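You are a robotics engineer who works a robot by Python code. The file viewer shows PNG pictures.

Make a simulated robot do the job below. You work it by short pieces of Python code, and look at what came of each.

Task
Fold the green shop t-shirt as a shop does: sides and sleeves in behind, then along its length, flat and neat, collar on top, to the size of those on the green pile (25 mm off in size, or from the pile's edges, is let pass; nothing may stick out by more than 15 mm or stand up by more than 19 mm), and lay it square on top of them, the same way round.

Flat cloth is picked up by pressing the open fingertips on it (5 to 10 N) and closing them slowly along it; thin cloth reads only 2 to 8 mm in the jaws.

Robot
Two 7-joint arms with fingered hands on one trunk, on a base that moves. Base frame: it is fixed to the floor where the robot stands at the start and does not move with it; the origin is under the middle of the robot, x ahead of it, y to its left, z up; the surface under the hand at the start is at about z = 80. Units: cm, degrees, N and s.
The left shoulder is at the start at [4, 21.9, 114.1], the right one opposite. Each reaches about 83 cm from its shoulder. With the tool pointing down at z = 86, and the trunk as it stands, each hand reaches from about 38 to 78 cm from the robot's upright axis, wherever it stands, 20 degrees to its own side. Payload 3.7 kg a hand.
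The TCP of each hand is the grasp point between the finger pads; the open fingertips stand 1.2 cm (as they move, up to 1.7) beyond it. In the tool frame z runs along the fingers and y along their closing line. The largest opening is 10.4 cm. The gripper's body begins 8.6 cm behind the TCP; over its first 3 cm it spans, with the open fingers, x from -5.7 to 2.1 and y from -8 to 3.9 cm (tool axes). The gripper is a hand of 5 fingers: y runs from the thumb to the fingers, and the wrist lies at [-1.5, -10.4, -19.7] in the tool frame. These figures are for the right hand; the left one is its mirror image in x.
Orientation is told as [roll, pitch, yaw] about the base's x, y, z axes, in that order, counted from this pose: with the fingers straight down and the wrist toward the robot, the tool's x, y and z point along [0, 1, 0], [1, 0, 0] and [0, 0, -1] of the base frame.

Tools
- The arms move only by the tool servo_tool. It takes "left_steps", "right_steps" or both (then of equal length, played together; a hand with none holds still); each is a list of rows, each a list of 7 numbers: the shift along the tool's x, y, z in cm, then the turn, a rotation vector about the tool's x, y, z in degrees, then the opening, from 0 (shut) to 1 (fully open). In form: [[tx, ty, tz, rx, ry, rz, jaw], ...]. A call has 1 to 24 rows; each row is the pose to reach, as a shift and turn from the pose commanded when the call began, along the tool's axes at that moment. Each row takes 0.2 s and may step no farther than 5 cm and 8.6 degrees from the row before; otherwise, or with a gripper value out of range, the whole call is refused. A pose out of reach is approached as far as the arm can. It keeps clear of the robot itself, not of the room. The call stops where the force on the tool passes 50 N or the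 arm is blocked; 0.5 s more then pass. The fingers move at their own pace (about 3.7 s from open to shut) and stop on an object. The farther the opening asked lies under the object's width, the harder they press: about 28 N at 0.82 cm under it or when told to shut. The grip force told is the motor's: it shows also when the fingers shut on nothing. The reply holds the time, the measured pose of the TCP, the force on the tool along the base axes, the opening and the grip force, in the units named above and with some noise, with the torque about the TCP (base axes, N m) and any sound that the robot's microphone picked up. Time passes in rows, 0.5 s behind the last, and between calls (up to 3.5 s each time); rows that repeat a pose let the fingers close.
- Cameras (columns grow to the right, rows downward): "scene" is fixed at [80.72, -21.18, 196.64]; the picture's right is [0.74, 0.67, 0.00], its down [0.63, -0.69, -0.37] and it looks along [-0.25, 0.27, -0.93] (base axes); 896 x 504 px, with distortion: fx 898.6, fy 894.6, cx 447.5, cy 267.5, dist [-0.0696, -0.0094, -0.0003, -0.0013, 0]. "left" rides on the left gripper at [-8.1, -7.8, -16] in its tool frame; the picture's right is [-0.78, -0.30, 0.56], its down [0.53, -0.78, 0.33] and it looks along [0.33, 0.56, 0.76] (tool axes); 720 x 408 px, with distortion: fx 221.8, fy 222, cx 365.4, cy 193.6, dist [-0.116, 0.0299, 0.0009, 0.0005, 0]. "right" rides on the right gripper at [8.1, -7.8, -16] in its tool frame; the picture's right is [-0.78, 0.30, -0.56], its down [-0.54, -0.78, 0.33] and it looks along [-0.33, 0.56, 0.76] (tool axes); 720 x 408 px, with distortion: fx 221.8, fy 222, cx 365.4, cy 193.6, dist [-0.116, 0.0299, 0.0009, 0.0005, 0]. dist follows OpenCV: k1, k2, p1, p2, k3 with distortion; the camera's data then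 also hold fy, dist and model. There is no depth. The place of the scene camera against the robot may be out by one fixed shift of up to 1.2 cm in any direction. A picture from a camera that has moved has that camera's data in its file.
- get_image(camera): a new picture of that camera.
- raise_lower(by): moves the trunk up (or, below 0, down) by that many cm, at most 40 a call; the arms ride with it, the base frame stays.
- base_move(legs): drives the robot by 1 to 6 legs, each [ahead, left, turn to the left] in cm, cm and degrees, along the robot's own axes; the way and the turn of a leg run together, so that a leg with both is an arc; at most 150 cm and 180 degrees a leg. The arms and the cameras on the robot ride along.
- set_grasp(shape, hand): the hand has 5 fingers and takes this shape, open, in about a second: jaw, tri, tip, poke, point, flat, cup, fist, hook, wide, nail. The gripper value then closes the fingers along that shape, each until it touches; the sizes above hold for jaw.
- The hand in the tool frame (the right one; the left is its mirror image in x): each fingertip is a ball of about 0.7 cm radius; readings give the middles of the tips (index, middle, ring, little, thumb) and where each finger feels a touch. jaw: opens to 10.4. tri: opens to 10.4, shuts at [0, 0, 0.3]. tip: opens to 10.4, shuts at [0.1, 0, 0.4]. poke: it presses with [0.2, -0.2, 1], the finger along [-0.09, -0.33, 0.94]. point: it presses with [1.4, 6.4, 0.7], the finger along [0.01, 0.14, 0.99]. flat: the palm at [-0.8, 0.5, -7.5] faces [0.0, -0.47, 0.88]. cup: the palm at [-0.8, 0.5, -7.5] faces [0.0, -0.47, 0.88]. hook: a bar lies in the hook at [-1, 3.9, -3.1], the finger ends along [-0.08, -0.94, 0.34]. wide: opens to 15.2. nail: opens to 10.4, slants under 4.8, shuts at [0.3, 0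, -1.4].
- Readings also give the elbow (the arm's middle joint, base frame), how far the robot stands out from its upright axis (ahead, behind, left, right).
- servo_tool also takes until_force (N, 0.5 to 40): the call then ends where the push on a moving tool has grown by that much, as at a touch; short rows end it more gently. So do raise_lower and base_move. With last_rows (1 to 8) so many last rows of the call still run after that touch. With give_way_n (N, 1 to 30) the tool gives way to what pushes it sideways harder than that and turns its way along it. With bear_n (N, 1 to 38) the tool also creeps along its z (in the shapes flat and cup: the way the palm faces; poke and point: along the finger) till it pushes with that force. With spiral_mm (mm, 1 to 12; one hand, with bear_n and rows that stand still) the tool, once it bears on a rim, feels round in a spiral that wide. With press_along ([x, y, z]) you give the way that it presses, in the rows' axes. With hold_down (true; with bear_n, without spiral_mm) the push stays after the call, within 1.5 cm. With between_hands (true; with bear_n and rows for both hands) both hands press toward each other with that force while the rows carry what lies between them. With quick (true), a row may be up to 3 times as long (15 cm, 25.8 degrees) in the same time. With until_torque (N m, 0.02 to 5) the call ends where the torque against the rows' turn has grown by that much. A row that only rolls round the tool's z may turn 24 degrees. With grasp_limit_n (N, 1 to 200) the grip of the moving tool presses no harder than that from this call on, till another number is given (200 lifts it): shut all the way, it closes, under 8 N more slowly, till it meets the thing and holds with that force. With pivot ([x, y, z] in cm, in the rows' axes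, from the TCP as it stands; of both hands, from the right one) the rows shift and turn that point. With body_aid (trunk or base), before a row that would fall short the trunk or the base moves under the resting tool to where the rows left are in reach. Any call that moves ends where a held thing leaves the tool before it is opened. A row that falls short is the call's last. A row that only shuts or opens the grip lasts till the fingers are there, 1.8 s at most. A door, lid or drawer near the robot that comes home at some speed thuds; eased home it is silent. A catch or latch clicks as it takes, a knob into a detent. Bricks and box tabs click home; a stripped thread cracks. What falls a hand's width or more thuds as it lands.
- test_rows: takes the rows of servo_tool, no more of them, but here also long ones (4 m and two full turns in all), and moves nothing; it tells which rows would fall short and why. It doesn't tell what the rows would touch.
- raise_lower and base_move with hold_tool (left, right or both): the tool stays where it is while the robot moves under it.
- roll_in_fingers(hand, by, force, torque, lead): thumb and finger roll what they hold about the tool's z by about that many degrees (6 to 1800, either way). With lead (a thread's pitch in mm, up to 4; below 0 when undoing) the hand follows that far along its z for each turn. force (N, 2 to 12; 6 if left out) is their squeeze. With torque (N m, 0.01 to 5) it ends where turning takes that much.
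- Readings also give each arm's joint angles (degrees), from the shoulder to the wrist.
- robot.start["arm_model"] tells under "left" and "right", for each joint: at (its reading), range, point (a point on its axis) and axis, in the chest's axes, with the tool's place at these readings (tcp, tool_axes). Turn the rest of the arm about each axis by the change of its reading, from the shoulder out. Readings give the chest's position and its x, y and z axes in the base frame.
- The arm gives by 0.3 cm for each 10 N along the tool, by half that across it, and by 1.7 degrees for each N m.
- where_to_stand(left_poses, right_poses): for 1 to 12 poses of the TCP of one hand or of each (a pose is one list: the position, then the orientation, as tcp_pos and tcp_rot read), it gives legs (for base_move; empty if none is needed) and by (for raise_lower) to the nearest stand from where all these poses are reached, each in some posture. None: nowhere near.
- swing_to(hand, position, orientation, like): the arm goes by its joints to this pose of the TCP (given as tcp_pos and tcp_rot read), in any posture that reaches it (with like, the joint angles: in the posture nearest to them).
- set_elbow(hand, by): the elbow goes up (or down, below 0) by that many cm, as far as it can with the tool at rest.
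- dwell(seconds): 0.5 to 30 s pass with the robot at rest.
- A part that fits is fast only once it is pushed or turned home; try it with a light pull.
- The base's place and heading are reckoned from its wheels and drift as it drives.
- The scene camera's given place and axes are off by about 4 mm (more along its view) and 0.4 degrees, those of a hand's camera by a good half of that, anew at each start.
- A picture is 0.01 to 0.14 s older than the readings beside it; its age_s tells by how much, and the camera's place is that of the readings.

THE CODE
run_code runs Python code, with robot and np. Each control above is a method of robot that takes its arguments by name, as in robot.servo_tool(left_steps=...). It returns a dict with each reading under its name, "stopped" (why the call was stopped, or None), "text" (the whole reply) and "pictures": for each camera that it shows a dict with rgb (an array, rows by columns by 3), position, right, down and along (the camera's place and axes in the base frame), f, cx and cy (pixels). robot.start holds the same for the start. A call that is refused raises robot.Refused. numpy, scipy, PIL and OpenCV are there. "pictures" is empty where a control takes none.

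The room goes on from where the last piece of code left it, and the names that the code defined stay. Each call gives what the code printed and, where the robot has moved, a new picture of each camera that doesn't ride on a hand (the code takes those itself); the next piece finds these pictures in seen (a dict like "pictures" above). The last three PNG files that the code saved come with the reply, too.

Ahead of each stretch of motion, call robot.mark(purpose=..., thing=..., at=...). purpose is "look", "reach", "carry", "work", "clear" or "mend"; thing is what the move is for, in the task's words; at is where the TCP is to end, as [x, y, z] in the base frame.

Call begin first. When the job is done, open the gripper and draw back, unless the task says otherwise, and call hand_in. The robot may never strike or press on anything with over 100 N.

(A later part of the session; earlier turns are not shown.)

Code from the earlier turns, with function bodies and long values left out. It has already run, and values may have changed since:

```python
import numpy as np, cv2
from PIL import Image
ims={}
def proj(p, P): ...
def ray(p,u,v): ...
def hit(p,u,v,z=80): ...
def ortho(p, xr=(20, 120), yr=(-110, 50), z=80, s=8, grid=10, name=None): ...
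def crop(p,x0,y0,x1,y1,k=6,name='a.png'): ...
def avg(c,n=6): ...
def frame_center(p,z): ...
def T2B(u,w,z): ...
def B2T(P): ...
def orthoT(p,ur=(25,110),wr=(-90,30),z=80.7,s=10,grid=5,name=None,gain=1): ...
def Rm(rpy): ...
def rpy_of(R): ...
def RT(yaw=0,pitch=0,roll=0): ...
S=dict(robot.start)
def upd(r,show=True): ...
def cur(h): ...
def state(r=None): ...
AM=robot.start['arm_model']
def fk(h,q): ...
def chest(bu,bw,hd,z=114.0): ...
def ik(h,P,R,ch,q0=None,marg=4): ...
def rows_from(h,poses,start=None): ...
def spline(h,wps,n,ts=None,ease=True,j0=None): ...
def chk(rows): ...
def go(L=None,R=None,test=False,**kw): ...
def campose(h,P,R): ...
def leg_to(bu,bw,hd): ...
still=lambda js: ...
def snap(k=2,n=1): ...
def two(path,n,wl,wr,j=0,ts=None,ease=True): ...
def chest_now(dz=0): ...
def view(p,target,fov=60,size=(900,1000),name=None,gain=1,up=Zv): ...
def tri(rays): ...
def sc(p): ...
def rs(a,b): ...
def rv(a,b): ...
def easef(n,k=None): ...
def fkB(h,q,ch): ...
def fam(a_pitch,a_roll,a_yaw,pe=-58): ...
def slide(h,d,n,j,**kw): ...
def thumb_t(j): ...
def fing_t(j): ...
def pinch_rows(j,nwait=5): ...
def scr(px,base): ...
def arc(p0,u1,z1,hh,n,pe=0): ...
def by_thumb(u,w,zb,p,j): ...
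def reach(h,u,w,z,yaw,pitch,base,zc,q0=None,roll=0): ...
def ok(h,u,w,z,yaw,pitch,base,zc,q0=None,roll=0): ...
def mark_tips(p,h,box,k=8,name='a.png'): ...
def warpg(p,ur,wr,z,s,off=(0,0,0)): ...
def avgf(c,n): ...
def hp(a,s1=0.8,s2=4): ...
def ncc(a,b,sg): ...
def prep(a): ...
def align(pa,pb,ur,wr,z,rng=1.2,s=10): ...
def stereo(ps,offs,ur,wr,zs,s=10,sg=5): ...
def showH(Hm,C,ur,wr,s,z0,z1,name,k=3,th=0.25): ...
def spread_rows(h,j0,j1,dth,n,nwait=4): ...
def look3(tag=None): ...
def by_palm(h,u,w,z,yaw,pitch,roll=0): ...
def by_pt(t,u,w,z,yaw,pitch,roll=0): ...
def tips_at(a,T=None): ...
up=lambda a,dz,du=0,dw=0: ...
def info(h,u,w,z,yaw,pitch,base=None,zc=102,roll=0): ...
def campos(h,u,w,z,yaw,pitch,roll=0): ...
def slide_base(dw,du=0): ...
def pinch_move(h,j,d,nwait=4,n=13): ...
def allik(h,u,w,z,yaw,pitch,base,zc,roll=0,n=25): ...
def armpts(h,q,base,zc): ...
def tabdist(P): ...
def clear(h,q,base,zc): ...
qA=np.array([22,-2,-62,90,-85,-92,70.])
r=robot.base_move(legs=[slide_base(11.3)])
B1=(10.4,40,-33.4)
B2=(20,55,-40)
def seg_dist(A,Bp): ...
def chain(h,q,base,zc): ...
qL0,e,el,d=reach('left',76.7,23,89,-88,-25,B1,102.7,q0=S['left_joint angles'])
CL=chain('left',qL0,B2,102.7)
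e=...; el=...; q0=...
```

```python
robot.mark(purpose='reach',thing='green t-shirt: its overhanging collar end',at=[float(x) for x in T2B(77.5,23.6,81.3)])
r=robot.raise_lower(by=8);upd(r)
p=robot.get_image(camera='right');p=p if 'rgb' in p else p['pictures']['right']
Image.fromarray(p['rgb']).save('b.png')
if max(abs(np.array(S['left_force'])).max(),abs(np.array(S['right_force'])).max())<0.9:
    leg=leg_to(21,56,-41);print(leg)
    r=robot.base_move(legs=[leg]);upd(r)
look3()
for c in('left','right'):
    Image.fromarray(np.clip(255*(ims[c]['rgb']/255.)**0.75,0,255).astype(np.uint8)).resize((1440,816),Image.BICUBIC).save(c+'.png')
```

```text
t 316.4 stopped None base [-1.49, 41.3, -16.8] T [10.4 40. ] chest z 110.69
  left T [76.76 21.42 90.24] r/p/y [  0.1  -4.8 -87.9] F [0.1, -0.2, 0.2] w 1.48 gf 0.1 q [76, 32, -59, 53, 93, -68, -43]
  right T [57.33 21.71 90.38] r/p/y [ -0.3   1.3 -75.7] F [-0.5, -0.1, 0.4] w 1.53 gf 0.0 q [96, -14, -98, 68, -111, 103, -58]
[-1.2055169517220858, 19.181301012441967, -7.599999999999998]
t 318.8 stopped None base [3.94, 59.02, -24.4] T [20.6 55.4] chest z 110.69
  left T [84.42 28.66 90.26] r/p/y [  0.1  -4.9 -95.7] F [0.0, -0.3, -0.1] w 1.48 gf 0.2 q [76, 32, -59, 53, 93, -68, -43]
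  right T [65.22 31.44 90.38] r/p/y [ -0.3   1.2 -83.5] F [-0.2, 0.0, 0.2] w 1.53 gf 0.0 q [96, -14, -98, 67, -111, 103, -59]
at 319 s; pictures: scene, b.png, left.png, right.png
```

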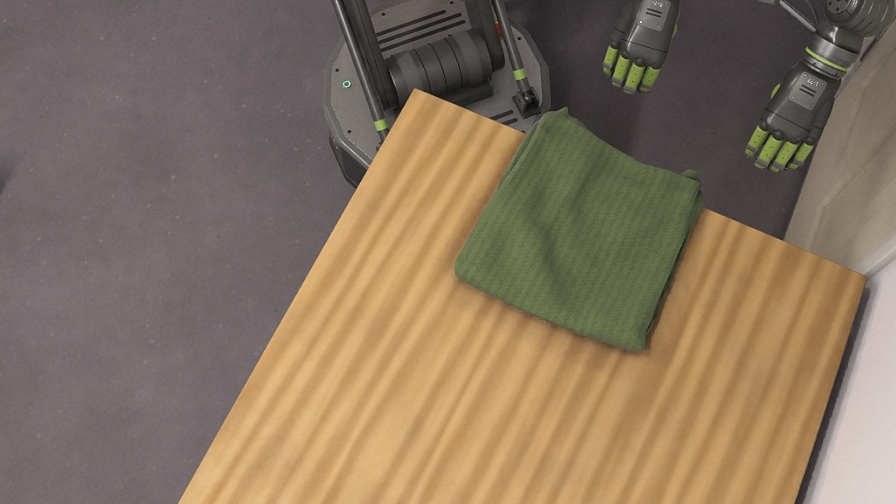

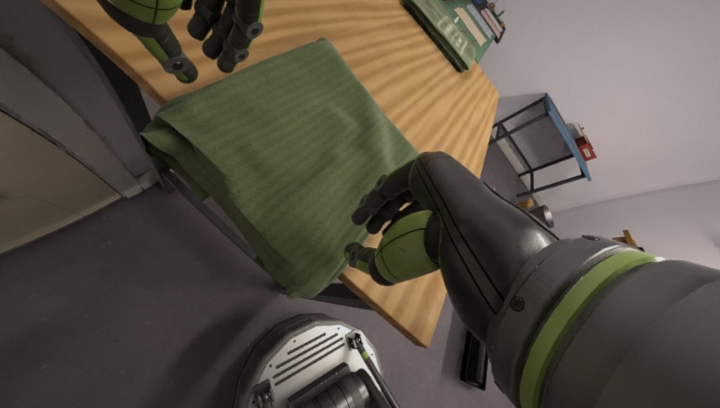

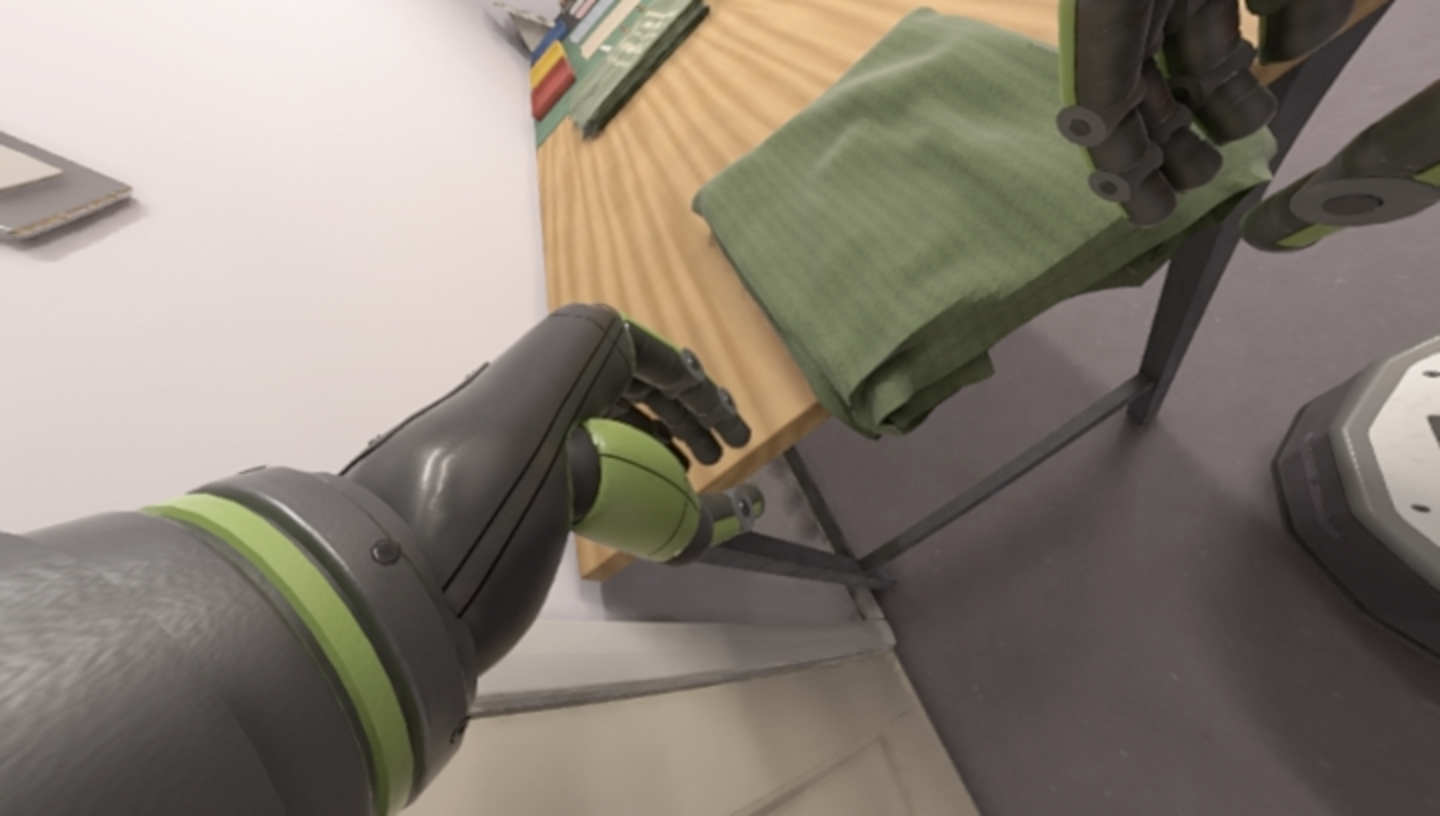

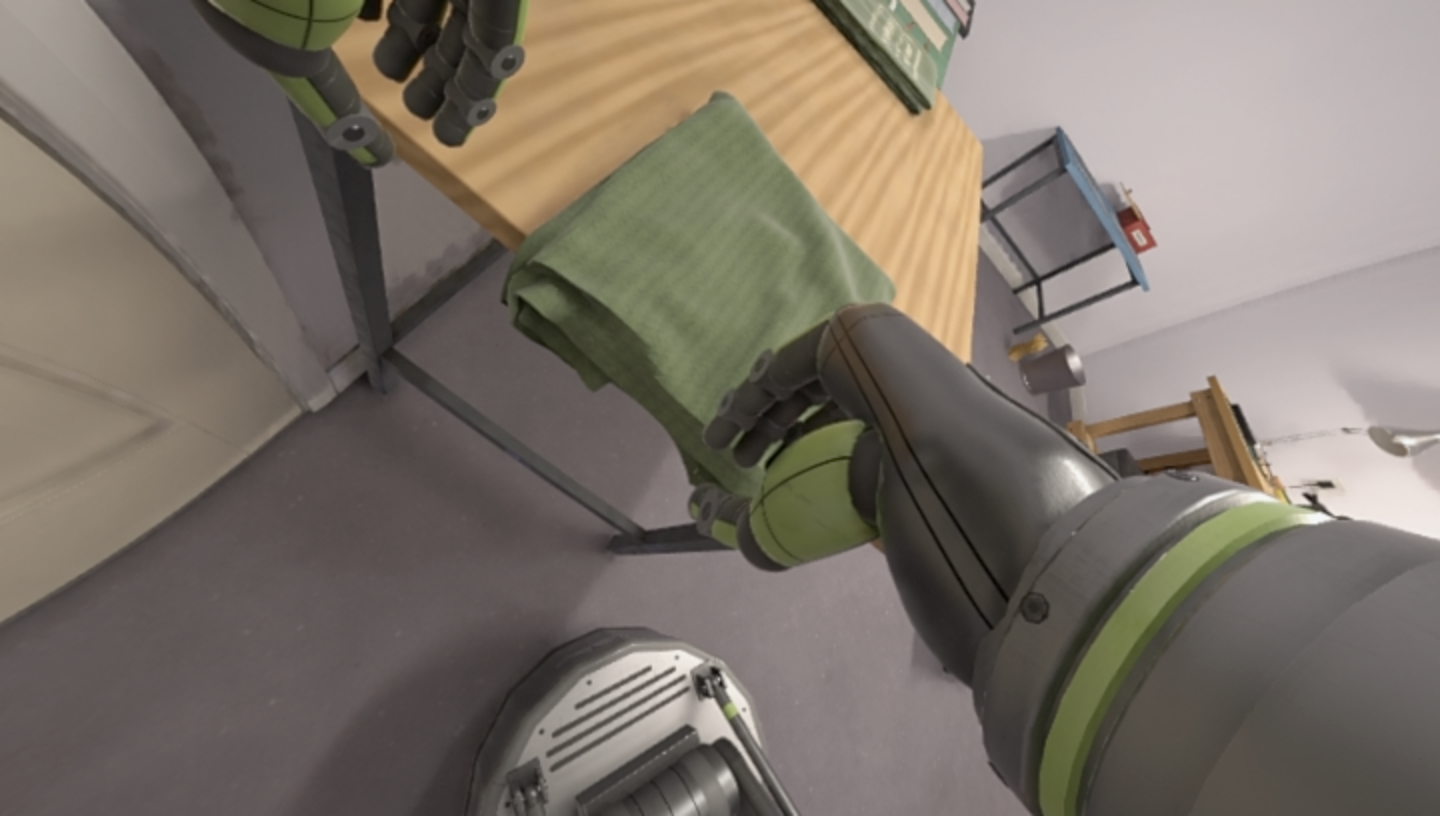

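```python
pl,pr,ps=ims['left'],ims['right'],ims['scene']
va=view(pl,T2B(74,24,79),fov=36,size=(1100,800),name='a.png',gain=1.8)
vb=view(pr,T2B(74,24,79),fov=36,size=(1100,800),name='b.png',gain=1.8)
orthoT(ps,(45,90),(-15,38),z=80.5,s=18,name='c.png',gain=1.3)
print(B2T(pl['position']),B2T(pr['position']))
```

```text
[ 77.34475374  38.61278505 105.52      ] [ 72.39666316  39.69134873 106.49      ]
at 319 s; pictures: a.png, b.png, c.png
```

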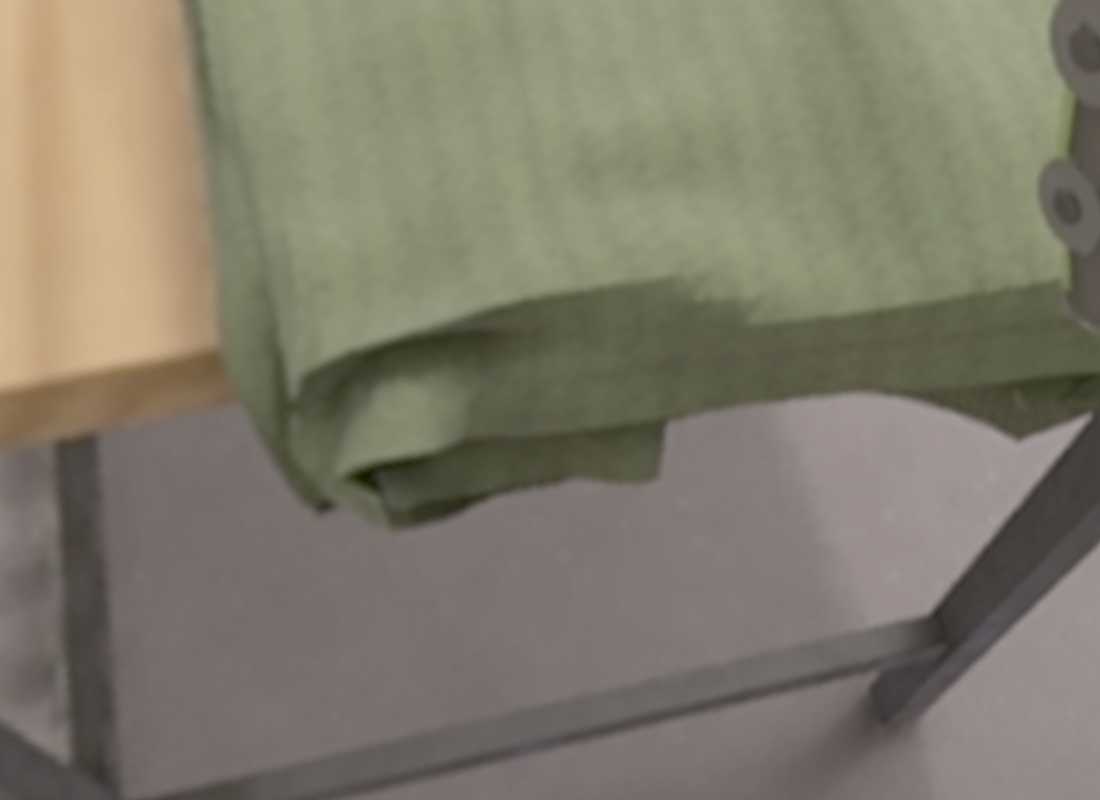

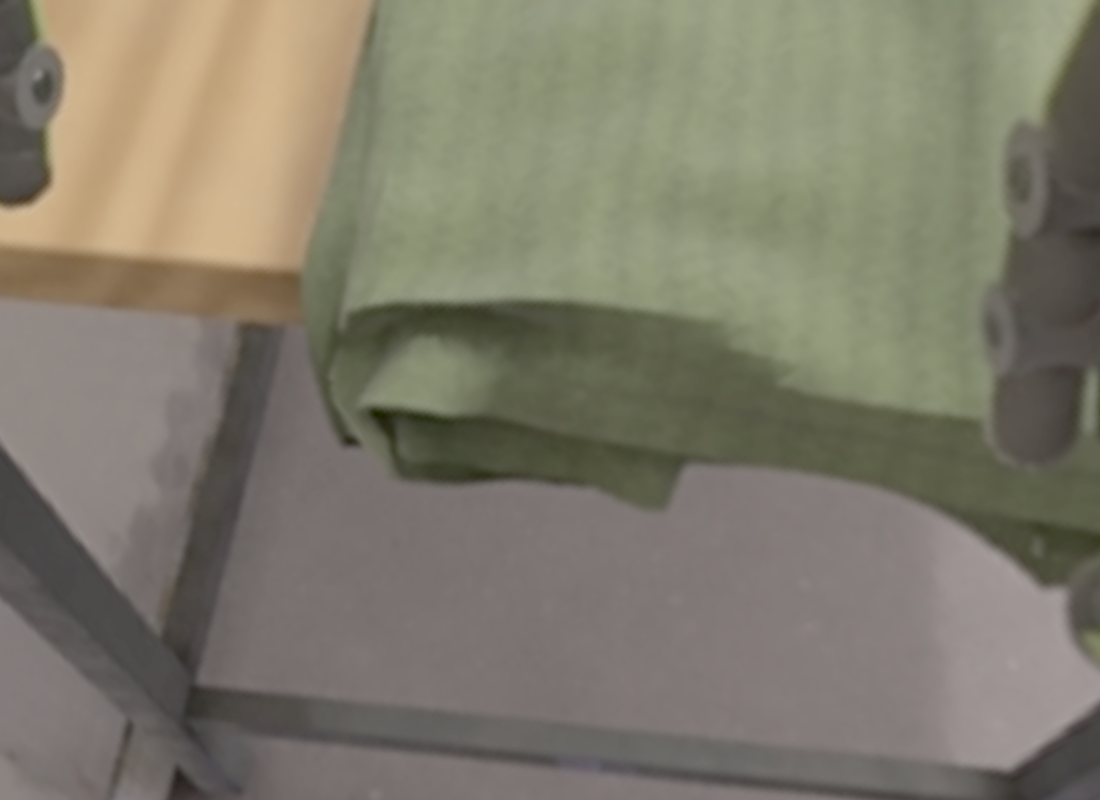

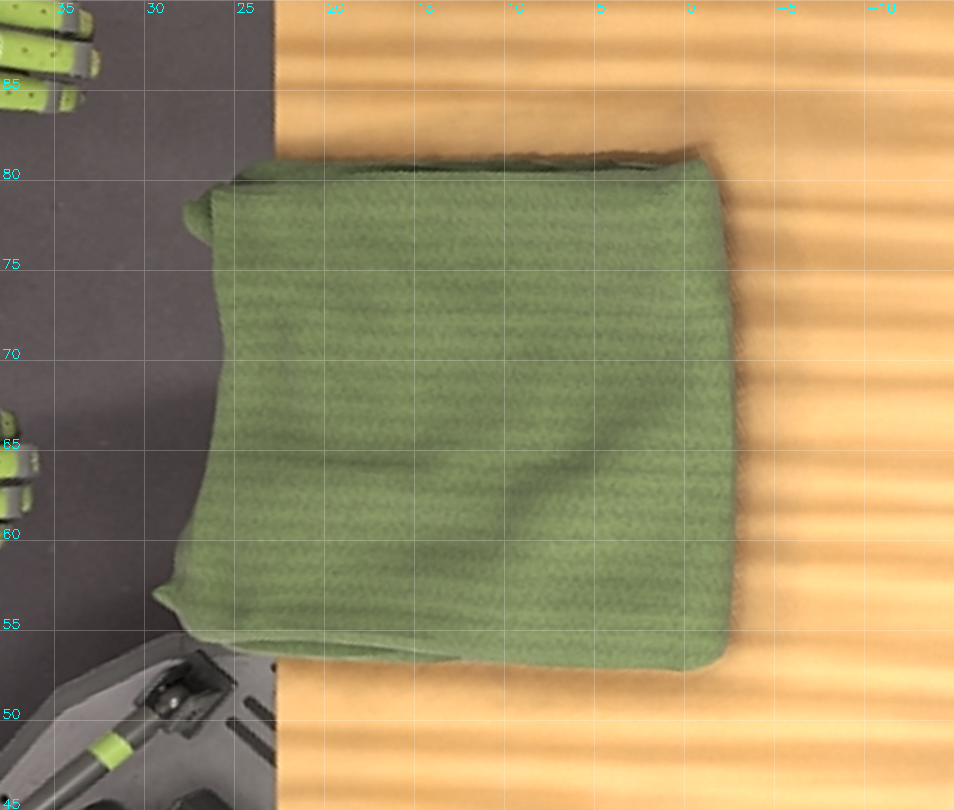

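```python
for nm,a,b in [('far shoulder corner',(315,512),(343,445)),('flap corner',(658,478),(667,508)),('near collar tip',(1018,438),(1043,587)),('hem far corner',(336,474),(358,406)),('table edge/cloth',(220,350),(302,272)),('table under',(240,402),(305,325)),('flap low',(395,528),(400,478))]:
    P,e=tri([(va['position'],ray(va,*a)),(vb['position'],ray(vb,*b))]);print(nm,B2T(P).round(1),round(e,2))
B=(20.6,55.4,-41);ZC=110.7
for tgt in [(56.5,23.6,81.2,-78,-65),(56.5,23.6,81.2,-70,-65),(56.5,24.5,78.5,-75,-75),(56.5,24.5,78.5,-75,-85),(55,32,80,-75,-70)]:
    for zc in(110.7,104):
        q,e,el,d=reach('right',*tgt,B,zc,q0=qA);print(tgt,zc,q.round(),round(e,2),el.round(),round(d,1))
for tgt in [(77.5,23.6,81.2,-88,-65),(77.5,24.5,78.5,-88,-75),(77.5,24.5,78.5,-88,-85)]:
    for zc in(110.7,104): print(tgt,zc,info('left',*tgt,B,zc))
```

```text
far shoulder corner [80.8 22.2 71.8] 0.01
flap corner [70.4 23.2 71.4] 0.03
near collar tip [58.5 24.1 70.3] 0.09
hem far corner [79.7 22.9 75.5] 0.11
table edge/cloth [82.6 17.7 74.6] 0.05
table under [82.3 19.2 73.9] 0.03
flap low [78.5 24.  73.5] 0.03
(56.5, 23.6, 81.2, -78, -65) 110.7 [  20.  -11.  -64.   71.  -89. -100.   88.] 0.0 [23. 34. 82.] 51.9
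(56.5, 23.6, 81.2, -78, -65) 104 [ 22. -10. -63.  83. -89. -99.  75.] 0.0 [24. 34. 76.] 48.2
(56.5, 23.6, 81.2, -70, -65) 110.7 [ 18.  -5. -66.  80. -87. -94.  88.] 0.0 [21. 32. 81.] 49.4
(56.5, 23.6, 81.2, -70, -65) 104 [ 20.  -5. -64.  91. -86. -93.  75.] 0.0 [21. 32. 75.] 45.6
(56.5, 24.5, 78.5, -75, -75) 110.7 [  21.  -11.  -69.   58.  -94. -103.  100.] 0.0 [24. 34. 82.] 55.3
(56.5, 24.5, 78.5, -75, -75) 104 [  22.   -8.  -68.   74.  -95. -100.   86.] 0.0 [23. 33. 75.] 51.1
(56.5, 24.5, 78.5, -75, -85) 110.7 [  24.  -14.  -72.   45.  -98. -108.  107.] 0.0 [25. 35. 83.] 57.9
(56.5, 24.5, 78.5, -75, -85) 104 [  24.   -8.  -72.   66. -100. -104.   91.] 0.0 [24. 32. 76.] 53.4
(55, 32, 80, -75, -70) 110.7 [  15.  -16.  -73.   64.  -96. -107.   91.] 0.0 [23. 38. 82.] 53.8
(55, 32, 80, -75, -70) 104 [  17.  -14.  -72.   78.  -98. -105.   78.] 0.0 [23. 37. 75.] 49.9
(77.5, 23.6, 81.2, -88, -65) 110.7 [28, 13, -5, 57, 123, -52, -106] e0.00 el[55, 64, 84] d55.5
(77.5, 23.6, 81.2, -88, -65) 104 [28, 16, -7, 71, 117, -45, -91] e0.00 el[56, 65, 78] d52.1
(77.5, 24.5, 78.5, -88, -75) 110.7 [33, 9, -1, 36, 135, -68, -125] e0.00 el[56, 61, 86] d59.2
(77.5, 24.5, 78.5, -88, -75) 104 [28, 10, 1, 58, 127, -58, -109] e0.00 el[54, 63, 77] d55.3
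(77.5, 24.5, 78.5, -88, -85) 110.7 [45, 8, -6, 8, 148, -85, -139] e0.66 el[59, 57, 90] d61.1
(77.5, 24.5, 78.5, -88, -85) 104 [32, 7, 4, 45, 136, -69, -121] e0.00 el[55, 60, 78] d57.9
at 319 s; pictures: none, as the robot has not moved
```

```python
from scipy.optimize import minimize
q0=np.array(S['right_joint angles']);qLn=np.array(S['left_joint angles'])
qL1,e,el,d=reach('left',79,33,87,-89,-62,B,ZC,q0=qLn);print('L pre',qL1.round(),round(e,2),el.round())
CLs=[chain('left',qLn,B,ZC),chain('left',qL1,B,ZC)]
q1,e,el,d=reach('right',56,31,88,-68,-62,B,ZC,q0=np.array([20,-8,-66,85,-88,-96,80.]));print(q1.round(),e,el.round())
rgR=np.array(AM['right']['range'])
def path2(qm,n=6): return [q0+(qm-q0)*t for t in np.linspace(0,1,n)]+[qm+(q1-qm)*t for t in np.linspace(0,1,n)[1:]]
def cost(x,show=False):
    qm=np.r_[x[:5],0,x[5]];qs=path2(qm);C=[chain('right',q,B,ZC) for q in qs]
    tc=np.array([c[-1] for c in C]);wr_=np.array([c[1] for c in C]);elb=np.array([c[0] for c in C])
    ln=lambda a:np.linalg.norm(np.diff(a,axis=0),axis=1).sum()
    gap=min(seg_dist(c,CLs[0]) for c in C[3:-2]);zmin=tc[:,2].min()
    c=ln(tc)+0.4*ln(wr_)+0.2*ln(elb)+5*max(0,15-gap)+8*max(0,88-zmin)+0.05*(np.abs(qm-q0).max()+np.abs(q1-qm).max())
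    if show:
        print('qm',qm.round(),'len',round(ln(tc)),round(ln(wr_)),round(ln(elb)),'gap',round(gap,1),'table',round(min(clear('right',q,B,ZC) for q in qs),1))
        for q,c_ in zip(qs,C): print('   ',c_[-1].round(),c_[1].round(),c_[0].round(),c_[3].round())
    return c
res=minimize(cost,[60,30,-80,110,-100,10],method='Powell',bounds=[tuple(rgR[i]+[8,-8]) for i in(0,1,2,3,4,6)],options=dict(maxfev=900,xtol=1,ftol=1e-3))
cost(res.x,True)
```

```text
L pre [ 20.  25.  -0.  78. 119. -52. -86.] 0.0 [56. 72. 84.]
[ 17. -11. -70.  91. -89. -98.  72.] 0.00018161645042226495 [22. 36. 82.]
qm [  59.   35.  -78.  107. -126.    0.   13.] len 49 66 67 gap 14.9 table 7.8
    [65. 31. 91.] [ 62.  41. 111.] [ 39.  24. 114.] [ 72.  39. 107.]
    [69. 33. 87.] [ 60.  36. 108.] [ 36.  19. 110.] [ 71.  34. 107.]
    [71. 35. 87.] [ 57.  31. 105.] [ 33.  15. 106.] [ 67.  28. 105.]
    [71. 35. 90.] [ 53.  27. 102.] [ 28.  12. 102.] [ 63.  22. 103.]
    [68. 33. 95.] [48. 23. 99.] [22.  9. 99.] [ 57.  17. 100.]
    [ 63.  30. 100.] [43. 21. 97.] [16.  8. 97.] [51. 14. 96.]
    [ 63.  33. 103.] [45. 26. 93.] [19. 12. 92.] [54. 22. 90.]
    [ 63.  33. 104.] [46. 32. 90.] [21. 17. 88.] [56. 31. 86.]
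    [ 62.  31. 102.] [46. 39. 88.] [22. 23. 85.] [56. 40. 85.]
    [60. 30. 96.] [46. 45. 87.] [22. 29. 82.] [57. 47. 87.]
    [56. 31. 88.] [46. 51. 88.] [22. 36. 82.] [57. 51. 89.]
at 319 s; pictures: none, as the robot has not moved
```

```python
qm=np.array([59,33,-78,108,-118,-14,18.])
q1,e,el,d=reach('right',56,31,92,-66,-60,B,ZC,q0=np.array([20,-8,-66,85,-88,-96,80.]));print(q1.round(),e,el.round())
qs=path2(qm,9);print('table',round(min(clear('right',q,B,ZC) for q in qs),1),'gap',[round(seg_dist(chain('right',q,B,ZC),CLs[0]),1) for q in qs])
def pose_of(h,q):
    pts,R_=armpts(h,q,B,ZC);return [float(x) for x in T2B(*pts[-1])],[float(x) for x in rpy_of(R_)]
Pm,Om=pose_of('right',qm);P1,O1=pose_of('right',q1);print(B2T(Pm),Om,B2T(P1),O1)
if min(clear('right',q,B,ZC) for q in qs)>8.5:
    r=robot.swing_to(hand='right',position=Pm,orientation=Om,like=[float(x) for x in qm]);upd(r)
    if S['right_joint angles'][5]<0:
        r=robot.swing_to(hand='right',position=P1,orientation=O1,like=[float(x) for x in q1]);upd(r)
    print(B2T(S['right_elbow']))
```

```text
[ 18. -12. -69.  99. -86. -96.  63.] 0.0004037552991823144 [23. 36. 82.]
table 8.3 gap [np.float64(5.0), np.float64(5.8), np.float64(8.5), np.float64(12.4), np.float64(15.6), np.float64(13.1), np.float64(11.0), np.float64(12.1), np.float64(16.8), np.float64(16.4), np.float64(16.6), np.float64(17.1), np.float64(17.8), np.float64(18.8), np.float64(20.5), np.float64(22.9), np.float64(21.5)]
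[ 62.05043615  30.43389773 106.41569975] [-161.35487931469592, 34.466157674507166, 63.23556774651177] [56.00016803 31.00002075 91.99981719] [0.0011359733796264123, -60.00057323352274, -49.40140471671895]
at 319 s; pictures: none, as the robot has not moved
```

```python
r=robot.swing_to(hand='right',position=Pm,orientation=Om,like=[float(x) for x in qm]);upd(r)
print(B2T(S['right_elbow']))
if S['right_joint angles'][5]<0 and np.abs(np.array(S['right_joint angles'])-qm).max()<35:
    r=robot.swing_to(hand='right',position=P1,orientation=O1,like=[float(x) for x in q1]);upd(r)
    print(B2T(S['right_elbow']))
print(r['text'][:300])
```

```text
Traceback (most recent call last):
  File "code137", line 1, in <module>
    r=robot.swing_to(hand='right',position=Pm,orientation=Om,like=[float(x) for x in qm]);upd(r)
Refused: it found no way there; nothing moved
at 319 s; pictures: scene
```

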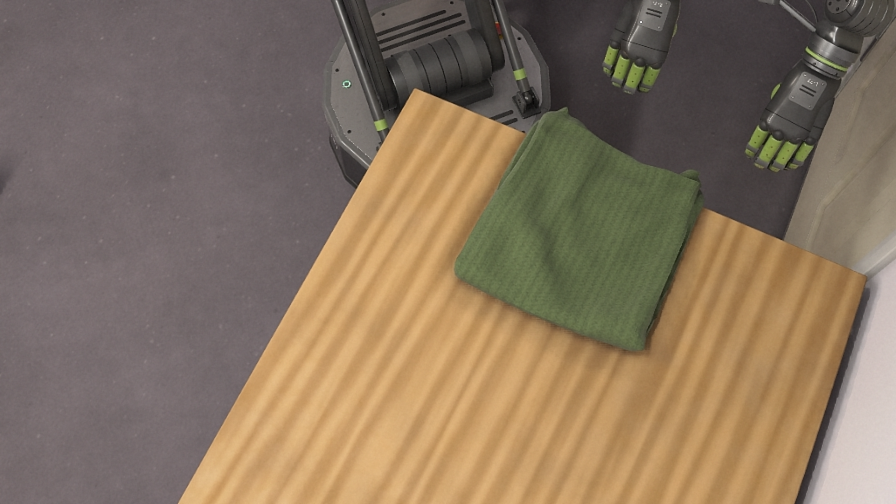

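```python
for st in [(62,27,96,-30,-25),(62,27,98,-10,-35),(60,26,99,5,-45),(60,26,99,15,-50)]:
    qa,e,el,d=reach('right',*st,B,ZC,q0=q0);print(st,qa.round(),round(e,2),el.round(),np.round(chain('right',qa,B,ZC)[1]))
Lw=[[82,32,89,-92,-35,0,0.45],[79.5,33,87,-89,-62,0,0.7]]
Rw=[[63,28.5,95,-45,-18,0,0.2],[60,26,99,5,-45,0,0.3]]
L=spline('left',Lw,17);Rr=spline('right',Rw,17)
go(L,Rr,test=True)
```

```text
(62, 27, 96, -30, -25) [ 107.   12. -109.  115. -145.   78.  -73.] 0.0 [ 29.  13. 119.] [ 46.  35. 109.]
(62, 27, 98, -10, -35) [  88.   28.  -92.  120. -160.   62.  -99.] 0.84 [ 23.   7. 110.] [ 43.  29. 109.]
(60, 26, 99, 5, -45) [  55.   36.  -61.  123. -160.   40. -134.] 0.01 [15.  8. 96.] [ 39.  23. 106.]
(60, 26, 99, 15, -50) [  63.   43.  -72.  117. -160.   18. -129.] 0.0 [ 13.   6. 100.] [ 39.  19. 104.]
steps [(np.float64(0.65), np.float64(4.11)), (np.float64(1.04), np.float64(7.14))]
right hand would fall short: row 13, 14, 15, 16, 17 (row 13: joint 5 at its end (1 is at the shoulder); short by 0.3 cm and 4.0 degrees; another posture of the arm reaches the last pose; with body_aid the robot looks for a place from which the rows are in reach)
left fingertips at the last pose, as now bent (base frame): [[66.5, 53.0, 88.1], [68.1, 53.5, 88.1], [69.6, 54.4, 88.4], [70.6, 55.7, 89.1], [66.6, 54.7, 85.4]]
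right fingertips at the last pose, as now bent (base frame): [[51.0, 43.0, 99.8], [51.6, 41.5, 99.8], [52.1, 39.8, 100.1], [51.9, 38.2, 101.1], [49.2, 41.7, 97.7]]
at 319 s; pictures: scene
```

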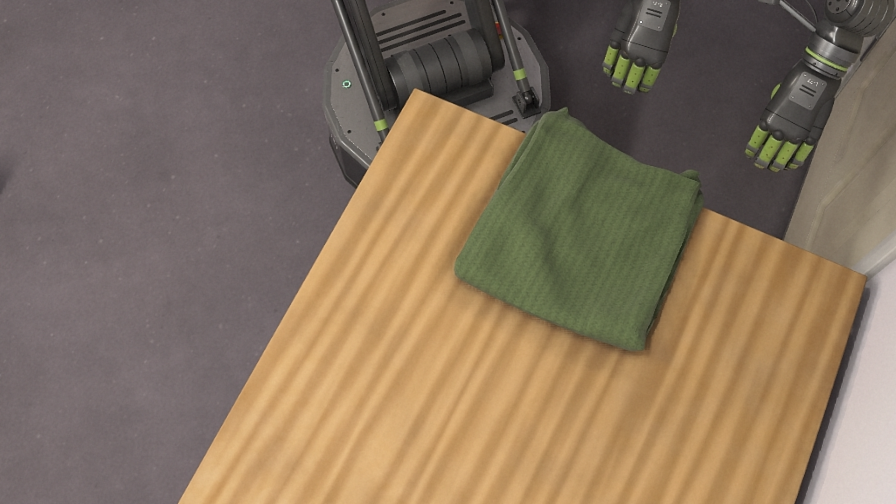

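```python
qa,e,el,d=reach('right',61,26,96,-40,-18,B,ZC,q0=np.array(S['right_joint angles']));print(qa.round(),e)
q0=qa
qL1,e,el,d=reach('left',79.5,33,87,-89,-62,B,ZC,q0=qLn);CLs=[chain('left',qL1,B,ZC)]
def cost(x,show=False):
    qm=np.r_[x[:5],-10,x[5]];qs=path2(qm);C=[chain('right',q,B,ZC) for q in qs]
    tc=np.array([c[-1] for c in C]);wr_=np.array([c[1] for c in C]);elb=np.array([c[0] for c in C])
    ln=lambda a:np.linalg.norm(np.diff(a,axis=0),axis=1).sum()
    gap=min(seg_dist(c,CLs[0]) for c in C[:-2]);zmin=tc[:,2].min();tb=min(clear('right',q,B,ZC) for q in qs[5:])
    c=ln(tc)+0.4*ln(wr_)+0.2*ln(elb)+5*max(0,19-gap)+8*max(0,q0z-3-tc[:6,2].min())+8*max(0,10-tb)+0.05*(np.abs(qm-q0).max()+np.abs(q1-qm).max())
    if show:
        print('qm',qm.round(),'len',round(ln(tc)),round(ln(wr_)),round(ln(elb)),'gap',round(gap,1),'table',round(tb,1))
        for q,c_ in zip(qs,C): print('   ',c_[-1].round(),c_[1].round(),c_[0].round(),c_[3].round())
    return c
q0z=96
res=minimize(cost,[60,35,-78,110,-120,0],method='Powell',bounds=[tuple(rgR[i]+[8,-8]) for i in(0,1,2,3,4,6)],options=dict(maxfev=700,xtol=1,ftol=1e-3))
cost(res.x,True)
Rr=spline('right',[[61,26,96,-40,-18,0,0.3]],17)
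go(L,Rr,test=True)
```

```text
[ 107.   11. -105.  110. -133.   84.  -74.] 0.0010259337410526432
qm [  97.   41. -110.  113. -102.  -10.  -23.] len 51 58 67 gap 19.0 table 10.1
    [61. 26. 96.] [ 48.  35. 112.] [ 30.  13. 119.] [ 57.  40. 109.]
    [61. 29. 93.] [ 47.  31. 111.] [ 27.  11. 118.] [ 56.  37. 110.]
    [61. 32. 93.] [ 46.  27. 109.] [ 25.   9. 117.] [ 56.  32. 112.]
    [61. 34. 96.] [ 45.  24. 108.] [ 22.   7. 116.] [ 54.  26. 112.]
    [ 60.  34. 100.] [ 43.  21. 106.] [ 19.   6. 114.] [ 52.  20. 112.]
    [ 60.  30. 106.] [ 41.  17. 105.] [ 16.   5. 113.] [ 50.  13. 109.]
    [ 61.  36. 108.] [44. 24. 99.] [ 21.   7. 106.] [ 53.  19. 101.]
    [ 61.  37. 110.] [45. 32. 95.] [25. 11. 98.] [55. 29. 93.]
    [ 61.  35. 108.] [46. 39. 93.] [26. 18. 90.] [56. 39. 90.]
    [ 60.  32. 102.] [46. 46. 92.] [25. 26. 85.] [56. 47. 91.]
    [56. 31. 92.] [46. 51. 93.] [23. 36. 82.] [56. 51. 93.]
steps [(np.float64(0.65), np.float64(4.11)), (np.float64(0.63), np.float64(3.4))]
every row is in reach
left fingertips at the last pose, as now bent (base frame): [[66.5, 53.0, 88.1], [68.1, 53.5, 88.1], [69.6, 54.4, 88.4], [70.6, 55.7, 89.1], [66.6, 54.7, 85.4]]
right fingertips at the last pose, as now bent (base frame): [[52.6, 42.2, 96.1], [51.9, 40.6, 96.1], [51.2, 39.1, 96.5], [50.5, 37.9, 97.7], [49.7, 42.8, 95.3]]
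at 319 s; pictures: scene
```

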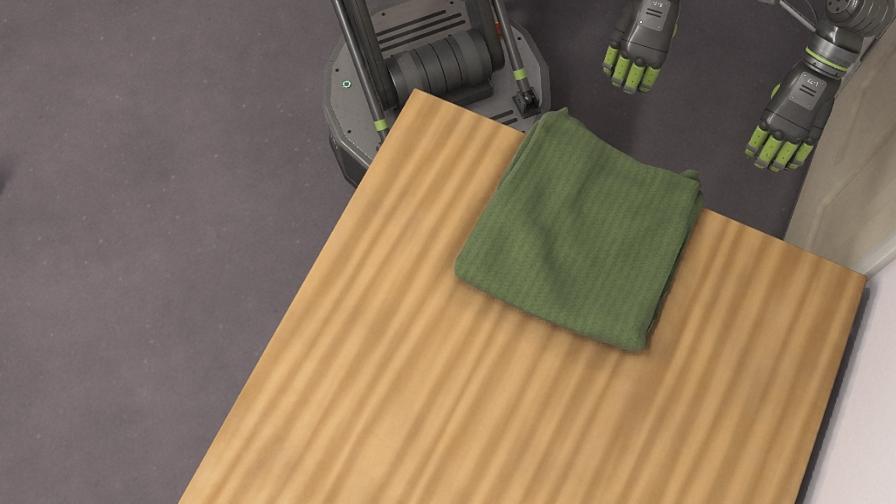

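```python
L=spline('left',Lw,13);Rr=spline('right',[[61,26,96,-40,-18,0,0.3]],13)
assert robot.test_rows(left_steps=rows_from('left',L),right_steps=rows_from('right',Rr))['text'].startswith('every row')
go(L,Rr)
print(B2T(S['left_elbow']),B2T(S['right_elbow']))
q0=np.array(S['right_joint angles']);qm=np.r_[res.x[:5],-12,res.x[5]]
CLs=[chain('left',np.array(S['left_joint angles']),B,ZC)]
cost(res.x,True)
```

```text
steps [(np.float64(0.88), np.float64(5.75)), (np.float64(0.89), np.float64(4.76))]
t 321.9 stopped None base [3.94, 59.03, -24.4] T [20.6 55.4] chest z 110.72
  left T [79.47 32.92 87.05] r/p/y [  0.4 -62.2 -89.3] F [0.0, -0.2, 0.0] w 7.23 gf 0.1 q [22, 33, -12, 77, 134, -45, -94]
  right T [60.92 25.96 95.99] r/p/y [ -0.2 -17.9 -39.9] F [-0.2, 0.0, 0.4] w 3.07 gf 0.1 q [103, 12, -101, 111, -136, 87, -77]
[58.38138703 74.72548259 86.7       ] [ 29.41854507  12.81975841 117.6       ]
qm [  97.   41. -110.  113. -102.  -10.  -23.] len 51 58 66 gap 18.7 table 10.1
    [61. 26. 96.] [ 48.  35. 112.] [ 30.  12. 118.] [ 56.  40. 109.]
    [61. 29. 93.] [ 47.  31. 111.] [ 27.  10. 117.] [ 56.  37. 110.]
    [61. 32. 93.] [ 46.  27. 109.] [ 25.   9. 116.] [ 55.  32. 112.]
    [61. 34. 96.] [ 45.  24. 108.] [ 22.   7. 115.] [ 54.  26. 112.]
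    [ 60.  33. 100.] [ 43.  21. 106.] [ 19.   6. 114.] [ 52.  20. 112.]
    [ 60.  30. 106.] [ 41.  17. 105.] [ 16.   5. 113.] [ 50.  13. 109.]
    [ 61.  36. 108.] [44. 24. 99.] [ 21.   7. 106.] [ 53.  19. 101.]
    [ 61.  37. 110.] [45. 32. 95.] [25. 11. 98.] [55. 29. 93.]
    [ 61.  35. 108.] [46. 39. 93.] [26. 18. 90.] [56. 39. 90.]
    [ 60.  32. 102.] [46. 46. 92.] [25. 26. 85.] [56. 47. 91.]
    [56. 31. 92.] [46. 51. 93.] [23. 36. 82.] [56. 51. 93.]
at 322 s; pictures: scene
```

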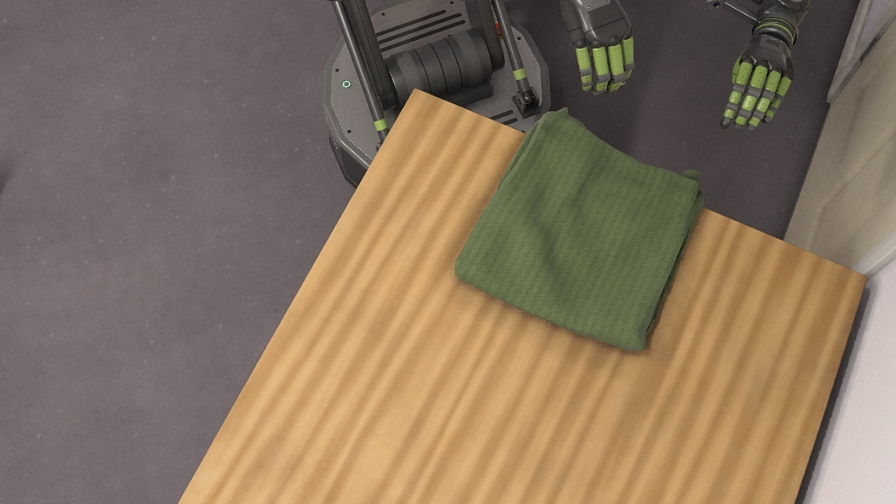

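```python
Pm,Om=pose_of('right',qm)
try:
    r=robot.swing_to(hand='right',position=Pm,orientation=Om,like=[float(x) for x in qm]);upd(r)
    print(B2T(S['right_elbow']))
    if S['right_joint angles'][5]<0 and np.abs(np.array(S['right_joint angles'])-qm).max()<35:
        r=robot.swing_to(hand='right',position=P1,orientation=O1,like=[float(x) for x in q1]);upd(r)
        print(B2T(S['right_elbow']))
except robot.Refused as e: print('refused',e)
```

```text
t 325.4 stopped None base [3.94, 59.02, -24.4] T [20.6 55.4] chest z 110.25
  left T [79.36 32.91 86.98] r/p/y [  0.3 -62.1 -89.2] F [0.0, -0.2, -0.1] w 7.23 gf 0.1 q [22, 35, -13, 78, 136, -44, -94]
  right T [ 59.66  29.93 106.61] r/p/y [128.9  45.8  -6.1] F [-0.2, 0.1, 0.1] w 3.07 gf 0.0 q [98, 41, -111, 112, -105, -13, -19]
[ 15.62597151   5.54702754 113.3       ]
refused it found no way there; nothing moved
at 325 s; pictures: scene
```

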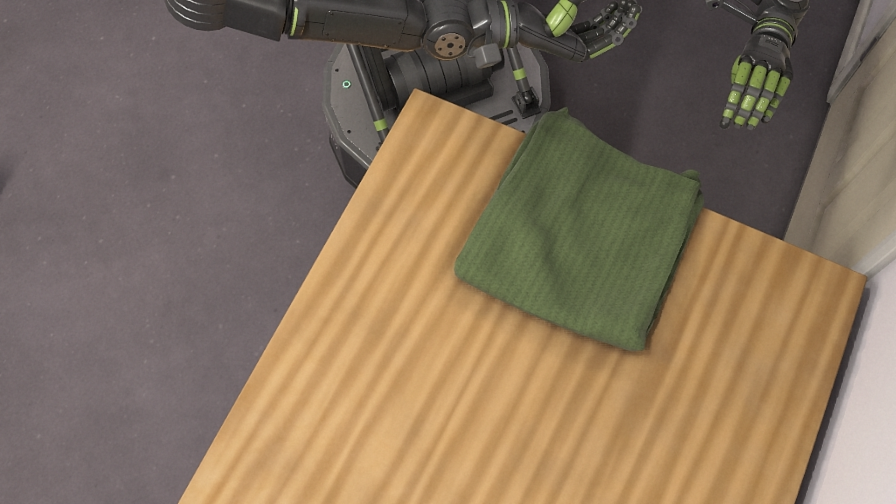

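```python
ZC=110.25
q0=np.array(S['right_joint angles'])
cands=[]
for tgt,qs_ in [((56,30,92,-55,-58),[25,0,-68,105,-75,-92,58]),((56,29,93,-45,-55),[30,8,-68,112,-62,-90,55]),((57,28,95,-35,-55),[38,15,-72,118,-50,-85,55])]:
    q,e,el,d=reach('right',*tgt,B,ZC,q0=np.array(qs_,float))
    qs=[q0+(q-q0)*t for t in np.linspace(0,1,13)];C=[chain('right',x,B,ZC) for x in qs];tc=np.array([c[-1] for c in C]);ln=np.linspace(tc[0],tc[-1],30)
    print(tgt,q.round(),round(e,2),el.round(),'dev %.1f'%np.linalg.norm(tc[:,None]-ln[None],axis=2).min(1).max(),'gap %.1f'%min(seg_dist(c,CLs[0]) for c in C),'table %.1f'%min(clear('right',x,B,ZC) for x in qs))
    cands.append(q)
# rows along the joint path
qs=[q0+(q1-q0)*t for t in np.linspace(0,1,25)[1:]]
poses=[(T2B(*armpts('right',x,B,ZC)[0][-1]),armpts('right',x,B,ZC)[1],0.3) for x in qs]
print(chk(rows_from('right',poses)));print(robot.test_rows(right_steps=rows_from('right',poses))['text'][:300])
```

```text
(56, 30, 92, -55, -58) [ 22.  -3. -71. 110. -74. -92.  61.] 0.0 [21. 31. 81.] dev 7.4 gap 19.0 table 9.4
(56, 29, 93, -45, -55) [ 26.   5. -71. 120. -60. -89.  59.] 0.0 [20. 26. 82.] dev 6.9 gap 22.4 table 10.5
(57, 28, 95, -35, -55) [ 34.  13. -71. 126. -46. -84.  61.] 0.0 [20. 20. 85.] dev 6.1 gap 24.2 table 11.8
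(np.float64(2.53), np.float64(8.86))
right hand would fall short: row 22, 23, 24 (row 22: the arm would meet the robot's body; short by 0.2 cm and 31.0 degrees; another posture of the arm reaches the last pose; with body_aid the robot looks for a place from which the rows are in reach)
right fingertips at the last pose, as now bent (ba
at 325 s; pictures: scene
```

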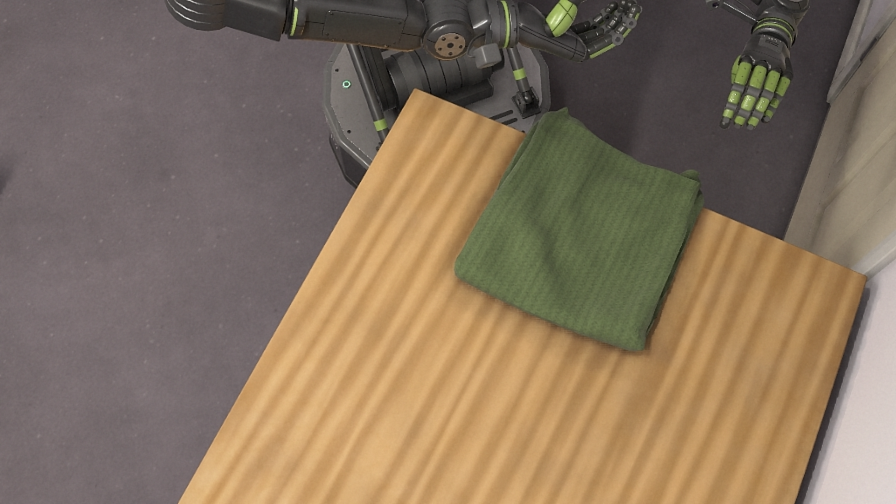

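```python
def jposes(h,qa,qb,n,j):
    out=[]
    for t in np.linspace(0,1,n+1)[1:]:
        pts,R_=armpts(h,qa+(qb-qa)*t,B,ZC);out.append((T2B(*pts[-1]),R_,j))
    return out
def PT(u,w,z,yaw,p,r=0,j=0.7): return (T2B(u,w,z),RT(yaw,p,r),j)
for q in cands:
    ps_=jposes('right',q0,q,12,0.3)
    print(robot.test_rows(right_steps=rows_from('right',ps_))['text'].split('\n')[0][:260])
    for ext in[[PT(55,29,80,-55,-65),PT(56.5,23.6,81.2,-55,-65)],[PT(55,29,80,-70,-65),PT(56.5,23.6,81.2,-70,-65)]]:
        print('    ',robot.test_rows(right_steps=rows_from('right',ps_+ext))['text'].split('\n')[0][:260])
for tgt in[(56.5,23.6,81.2,-55,-65),(56.5,23.6,81.2,-70,-65),(56.5,23.6,81.2,-85,-65)]:
    print(tgt,robot.where_to_stand(right_poses=[[*map(float,T2B(*tgt[:3])),*map(float,rpy_of(RT(*tgt[3:])))]]))
```

```text
right hand would fall short: row 11, 12 (row 11: the arm would meet the robot's body; short by 0.3 cm and 21.0 degrees; another posture of the arm reaches the last pose; with body_aid the robot looks for a place from which the rows are in reach)
     right hand would fall short: row 11, 12, 13, 14 (row 11: the arm would meet the robot's body; short by 0.3 cm and 21.0 degrees; another posture of the arm reaches the last pose; with body_aid the robot looks for a place from which the rows are in reach)
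     right hand would fall short: row 11, 12, 13, 14 (row 11: the arm would meet the robot's body; short by 0.3 cm and 21.0 degrees; another posture of the arm reaches the last pose; with body_aid the robot looks for a place from which the rows are in reach)
right hand would fall short: row 11, 12 (row 11: the arm would meet the robot's body; short by 0.1 cm and 9.0 degrees; another posture of the arm reaches the last pose; with body_aid the robot looks for a place from which the rows are in reach)
     right hand would fall short: row 11, 12, 13, 14 (row 11: the arm would meet the robot's body; short by 0.1 cm and 9.0 degrees; another posture of the arm reaches the last pose; with body_aid the robot looks for a place from which the rows are in reach)
     right hand would fall short: row 11, 12, 13, 14 (row 11: the arm would meet the robot's body; short by 0.1 cm and 9.0 degrees; another posture of the arm reaches the last pose; with body_aid the robot looks for a place from which the rows are in reach)
every row is in reach
     right hand would fall short: row 13, 14 (row 13: the arm would meet the robot's body; short by 11.3 cm and 20.0 degrees; another posture of the arm reaches the last pose; with body_aid the robot looks for a place from which the rows are in reach)
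     right hand would fall short: row 13, 14 (row 13: the arm would meet the robot's body; short by 11.7 cm and 37.0 degrees; another posture of the arm reaches the last pose; with body_aid the robot looks for a place from which the rows are in reach)
(56.5, 23.6, 81.2, -55, -65) {'stopped': None, 'text': 'legs: []\nby: 0.0', 'legs': [], 'by': 0.0, 'pictures': {}}
(56.5, 23.6, 81.2, -70, -65) {'stopped': None, 'text': 'legs: []\nby: 0.0', 'legs': [], 'by': 0.0, 'pictures': {}}
(56.5, 23.6, 81.2, -85, -65) {'stopped': None, 'text': 'legs: []\nby: -20.0', 'legs': [], 'by': -20.0, 'pictures': {}}
at 325 s; pictures: scene
```

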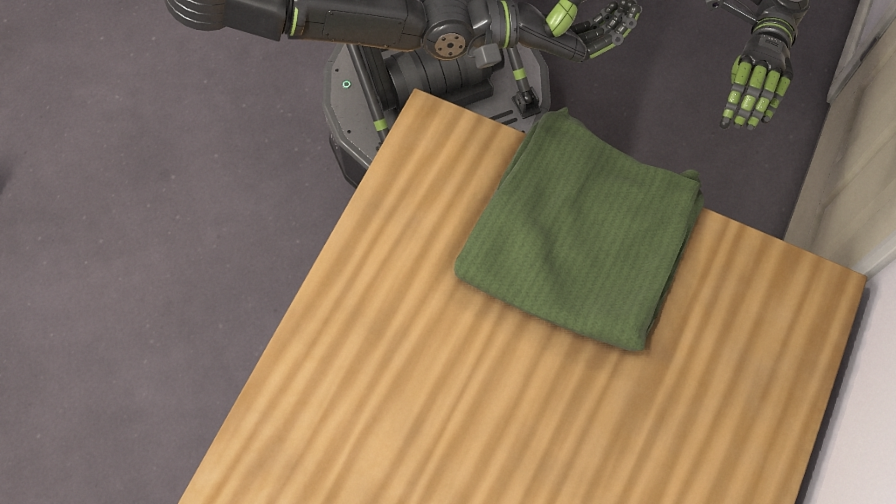

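```python
look3()
for c in('left','right'):
    Image.fromarray(np.clip(255*(ims[c]['rgb']/255.)**0.75,0,255).astype(np.uint8)).resize((1440,816),Image.BICUBIC).save(c+'.png')
print(S['stands out'])
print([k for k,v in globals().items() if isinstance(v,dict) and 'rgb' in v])
print({c:(B2T(p_['position']).round(),B2T(p_['along']).round(2)) for c,p_ in robot.start['pictures'].items()})
```

```text
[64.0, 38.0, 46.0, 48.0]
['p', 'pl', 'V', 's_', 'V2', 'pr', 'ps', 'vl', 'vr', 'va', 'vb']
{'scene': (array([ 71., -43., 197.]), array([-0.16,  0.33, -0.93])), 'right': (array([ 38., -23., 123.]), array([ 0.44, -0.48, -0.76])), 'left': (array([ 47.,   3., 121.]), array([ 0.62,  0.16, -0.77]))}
at 325 s; pictures: left.png, right.png
```

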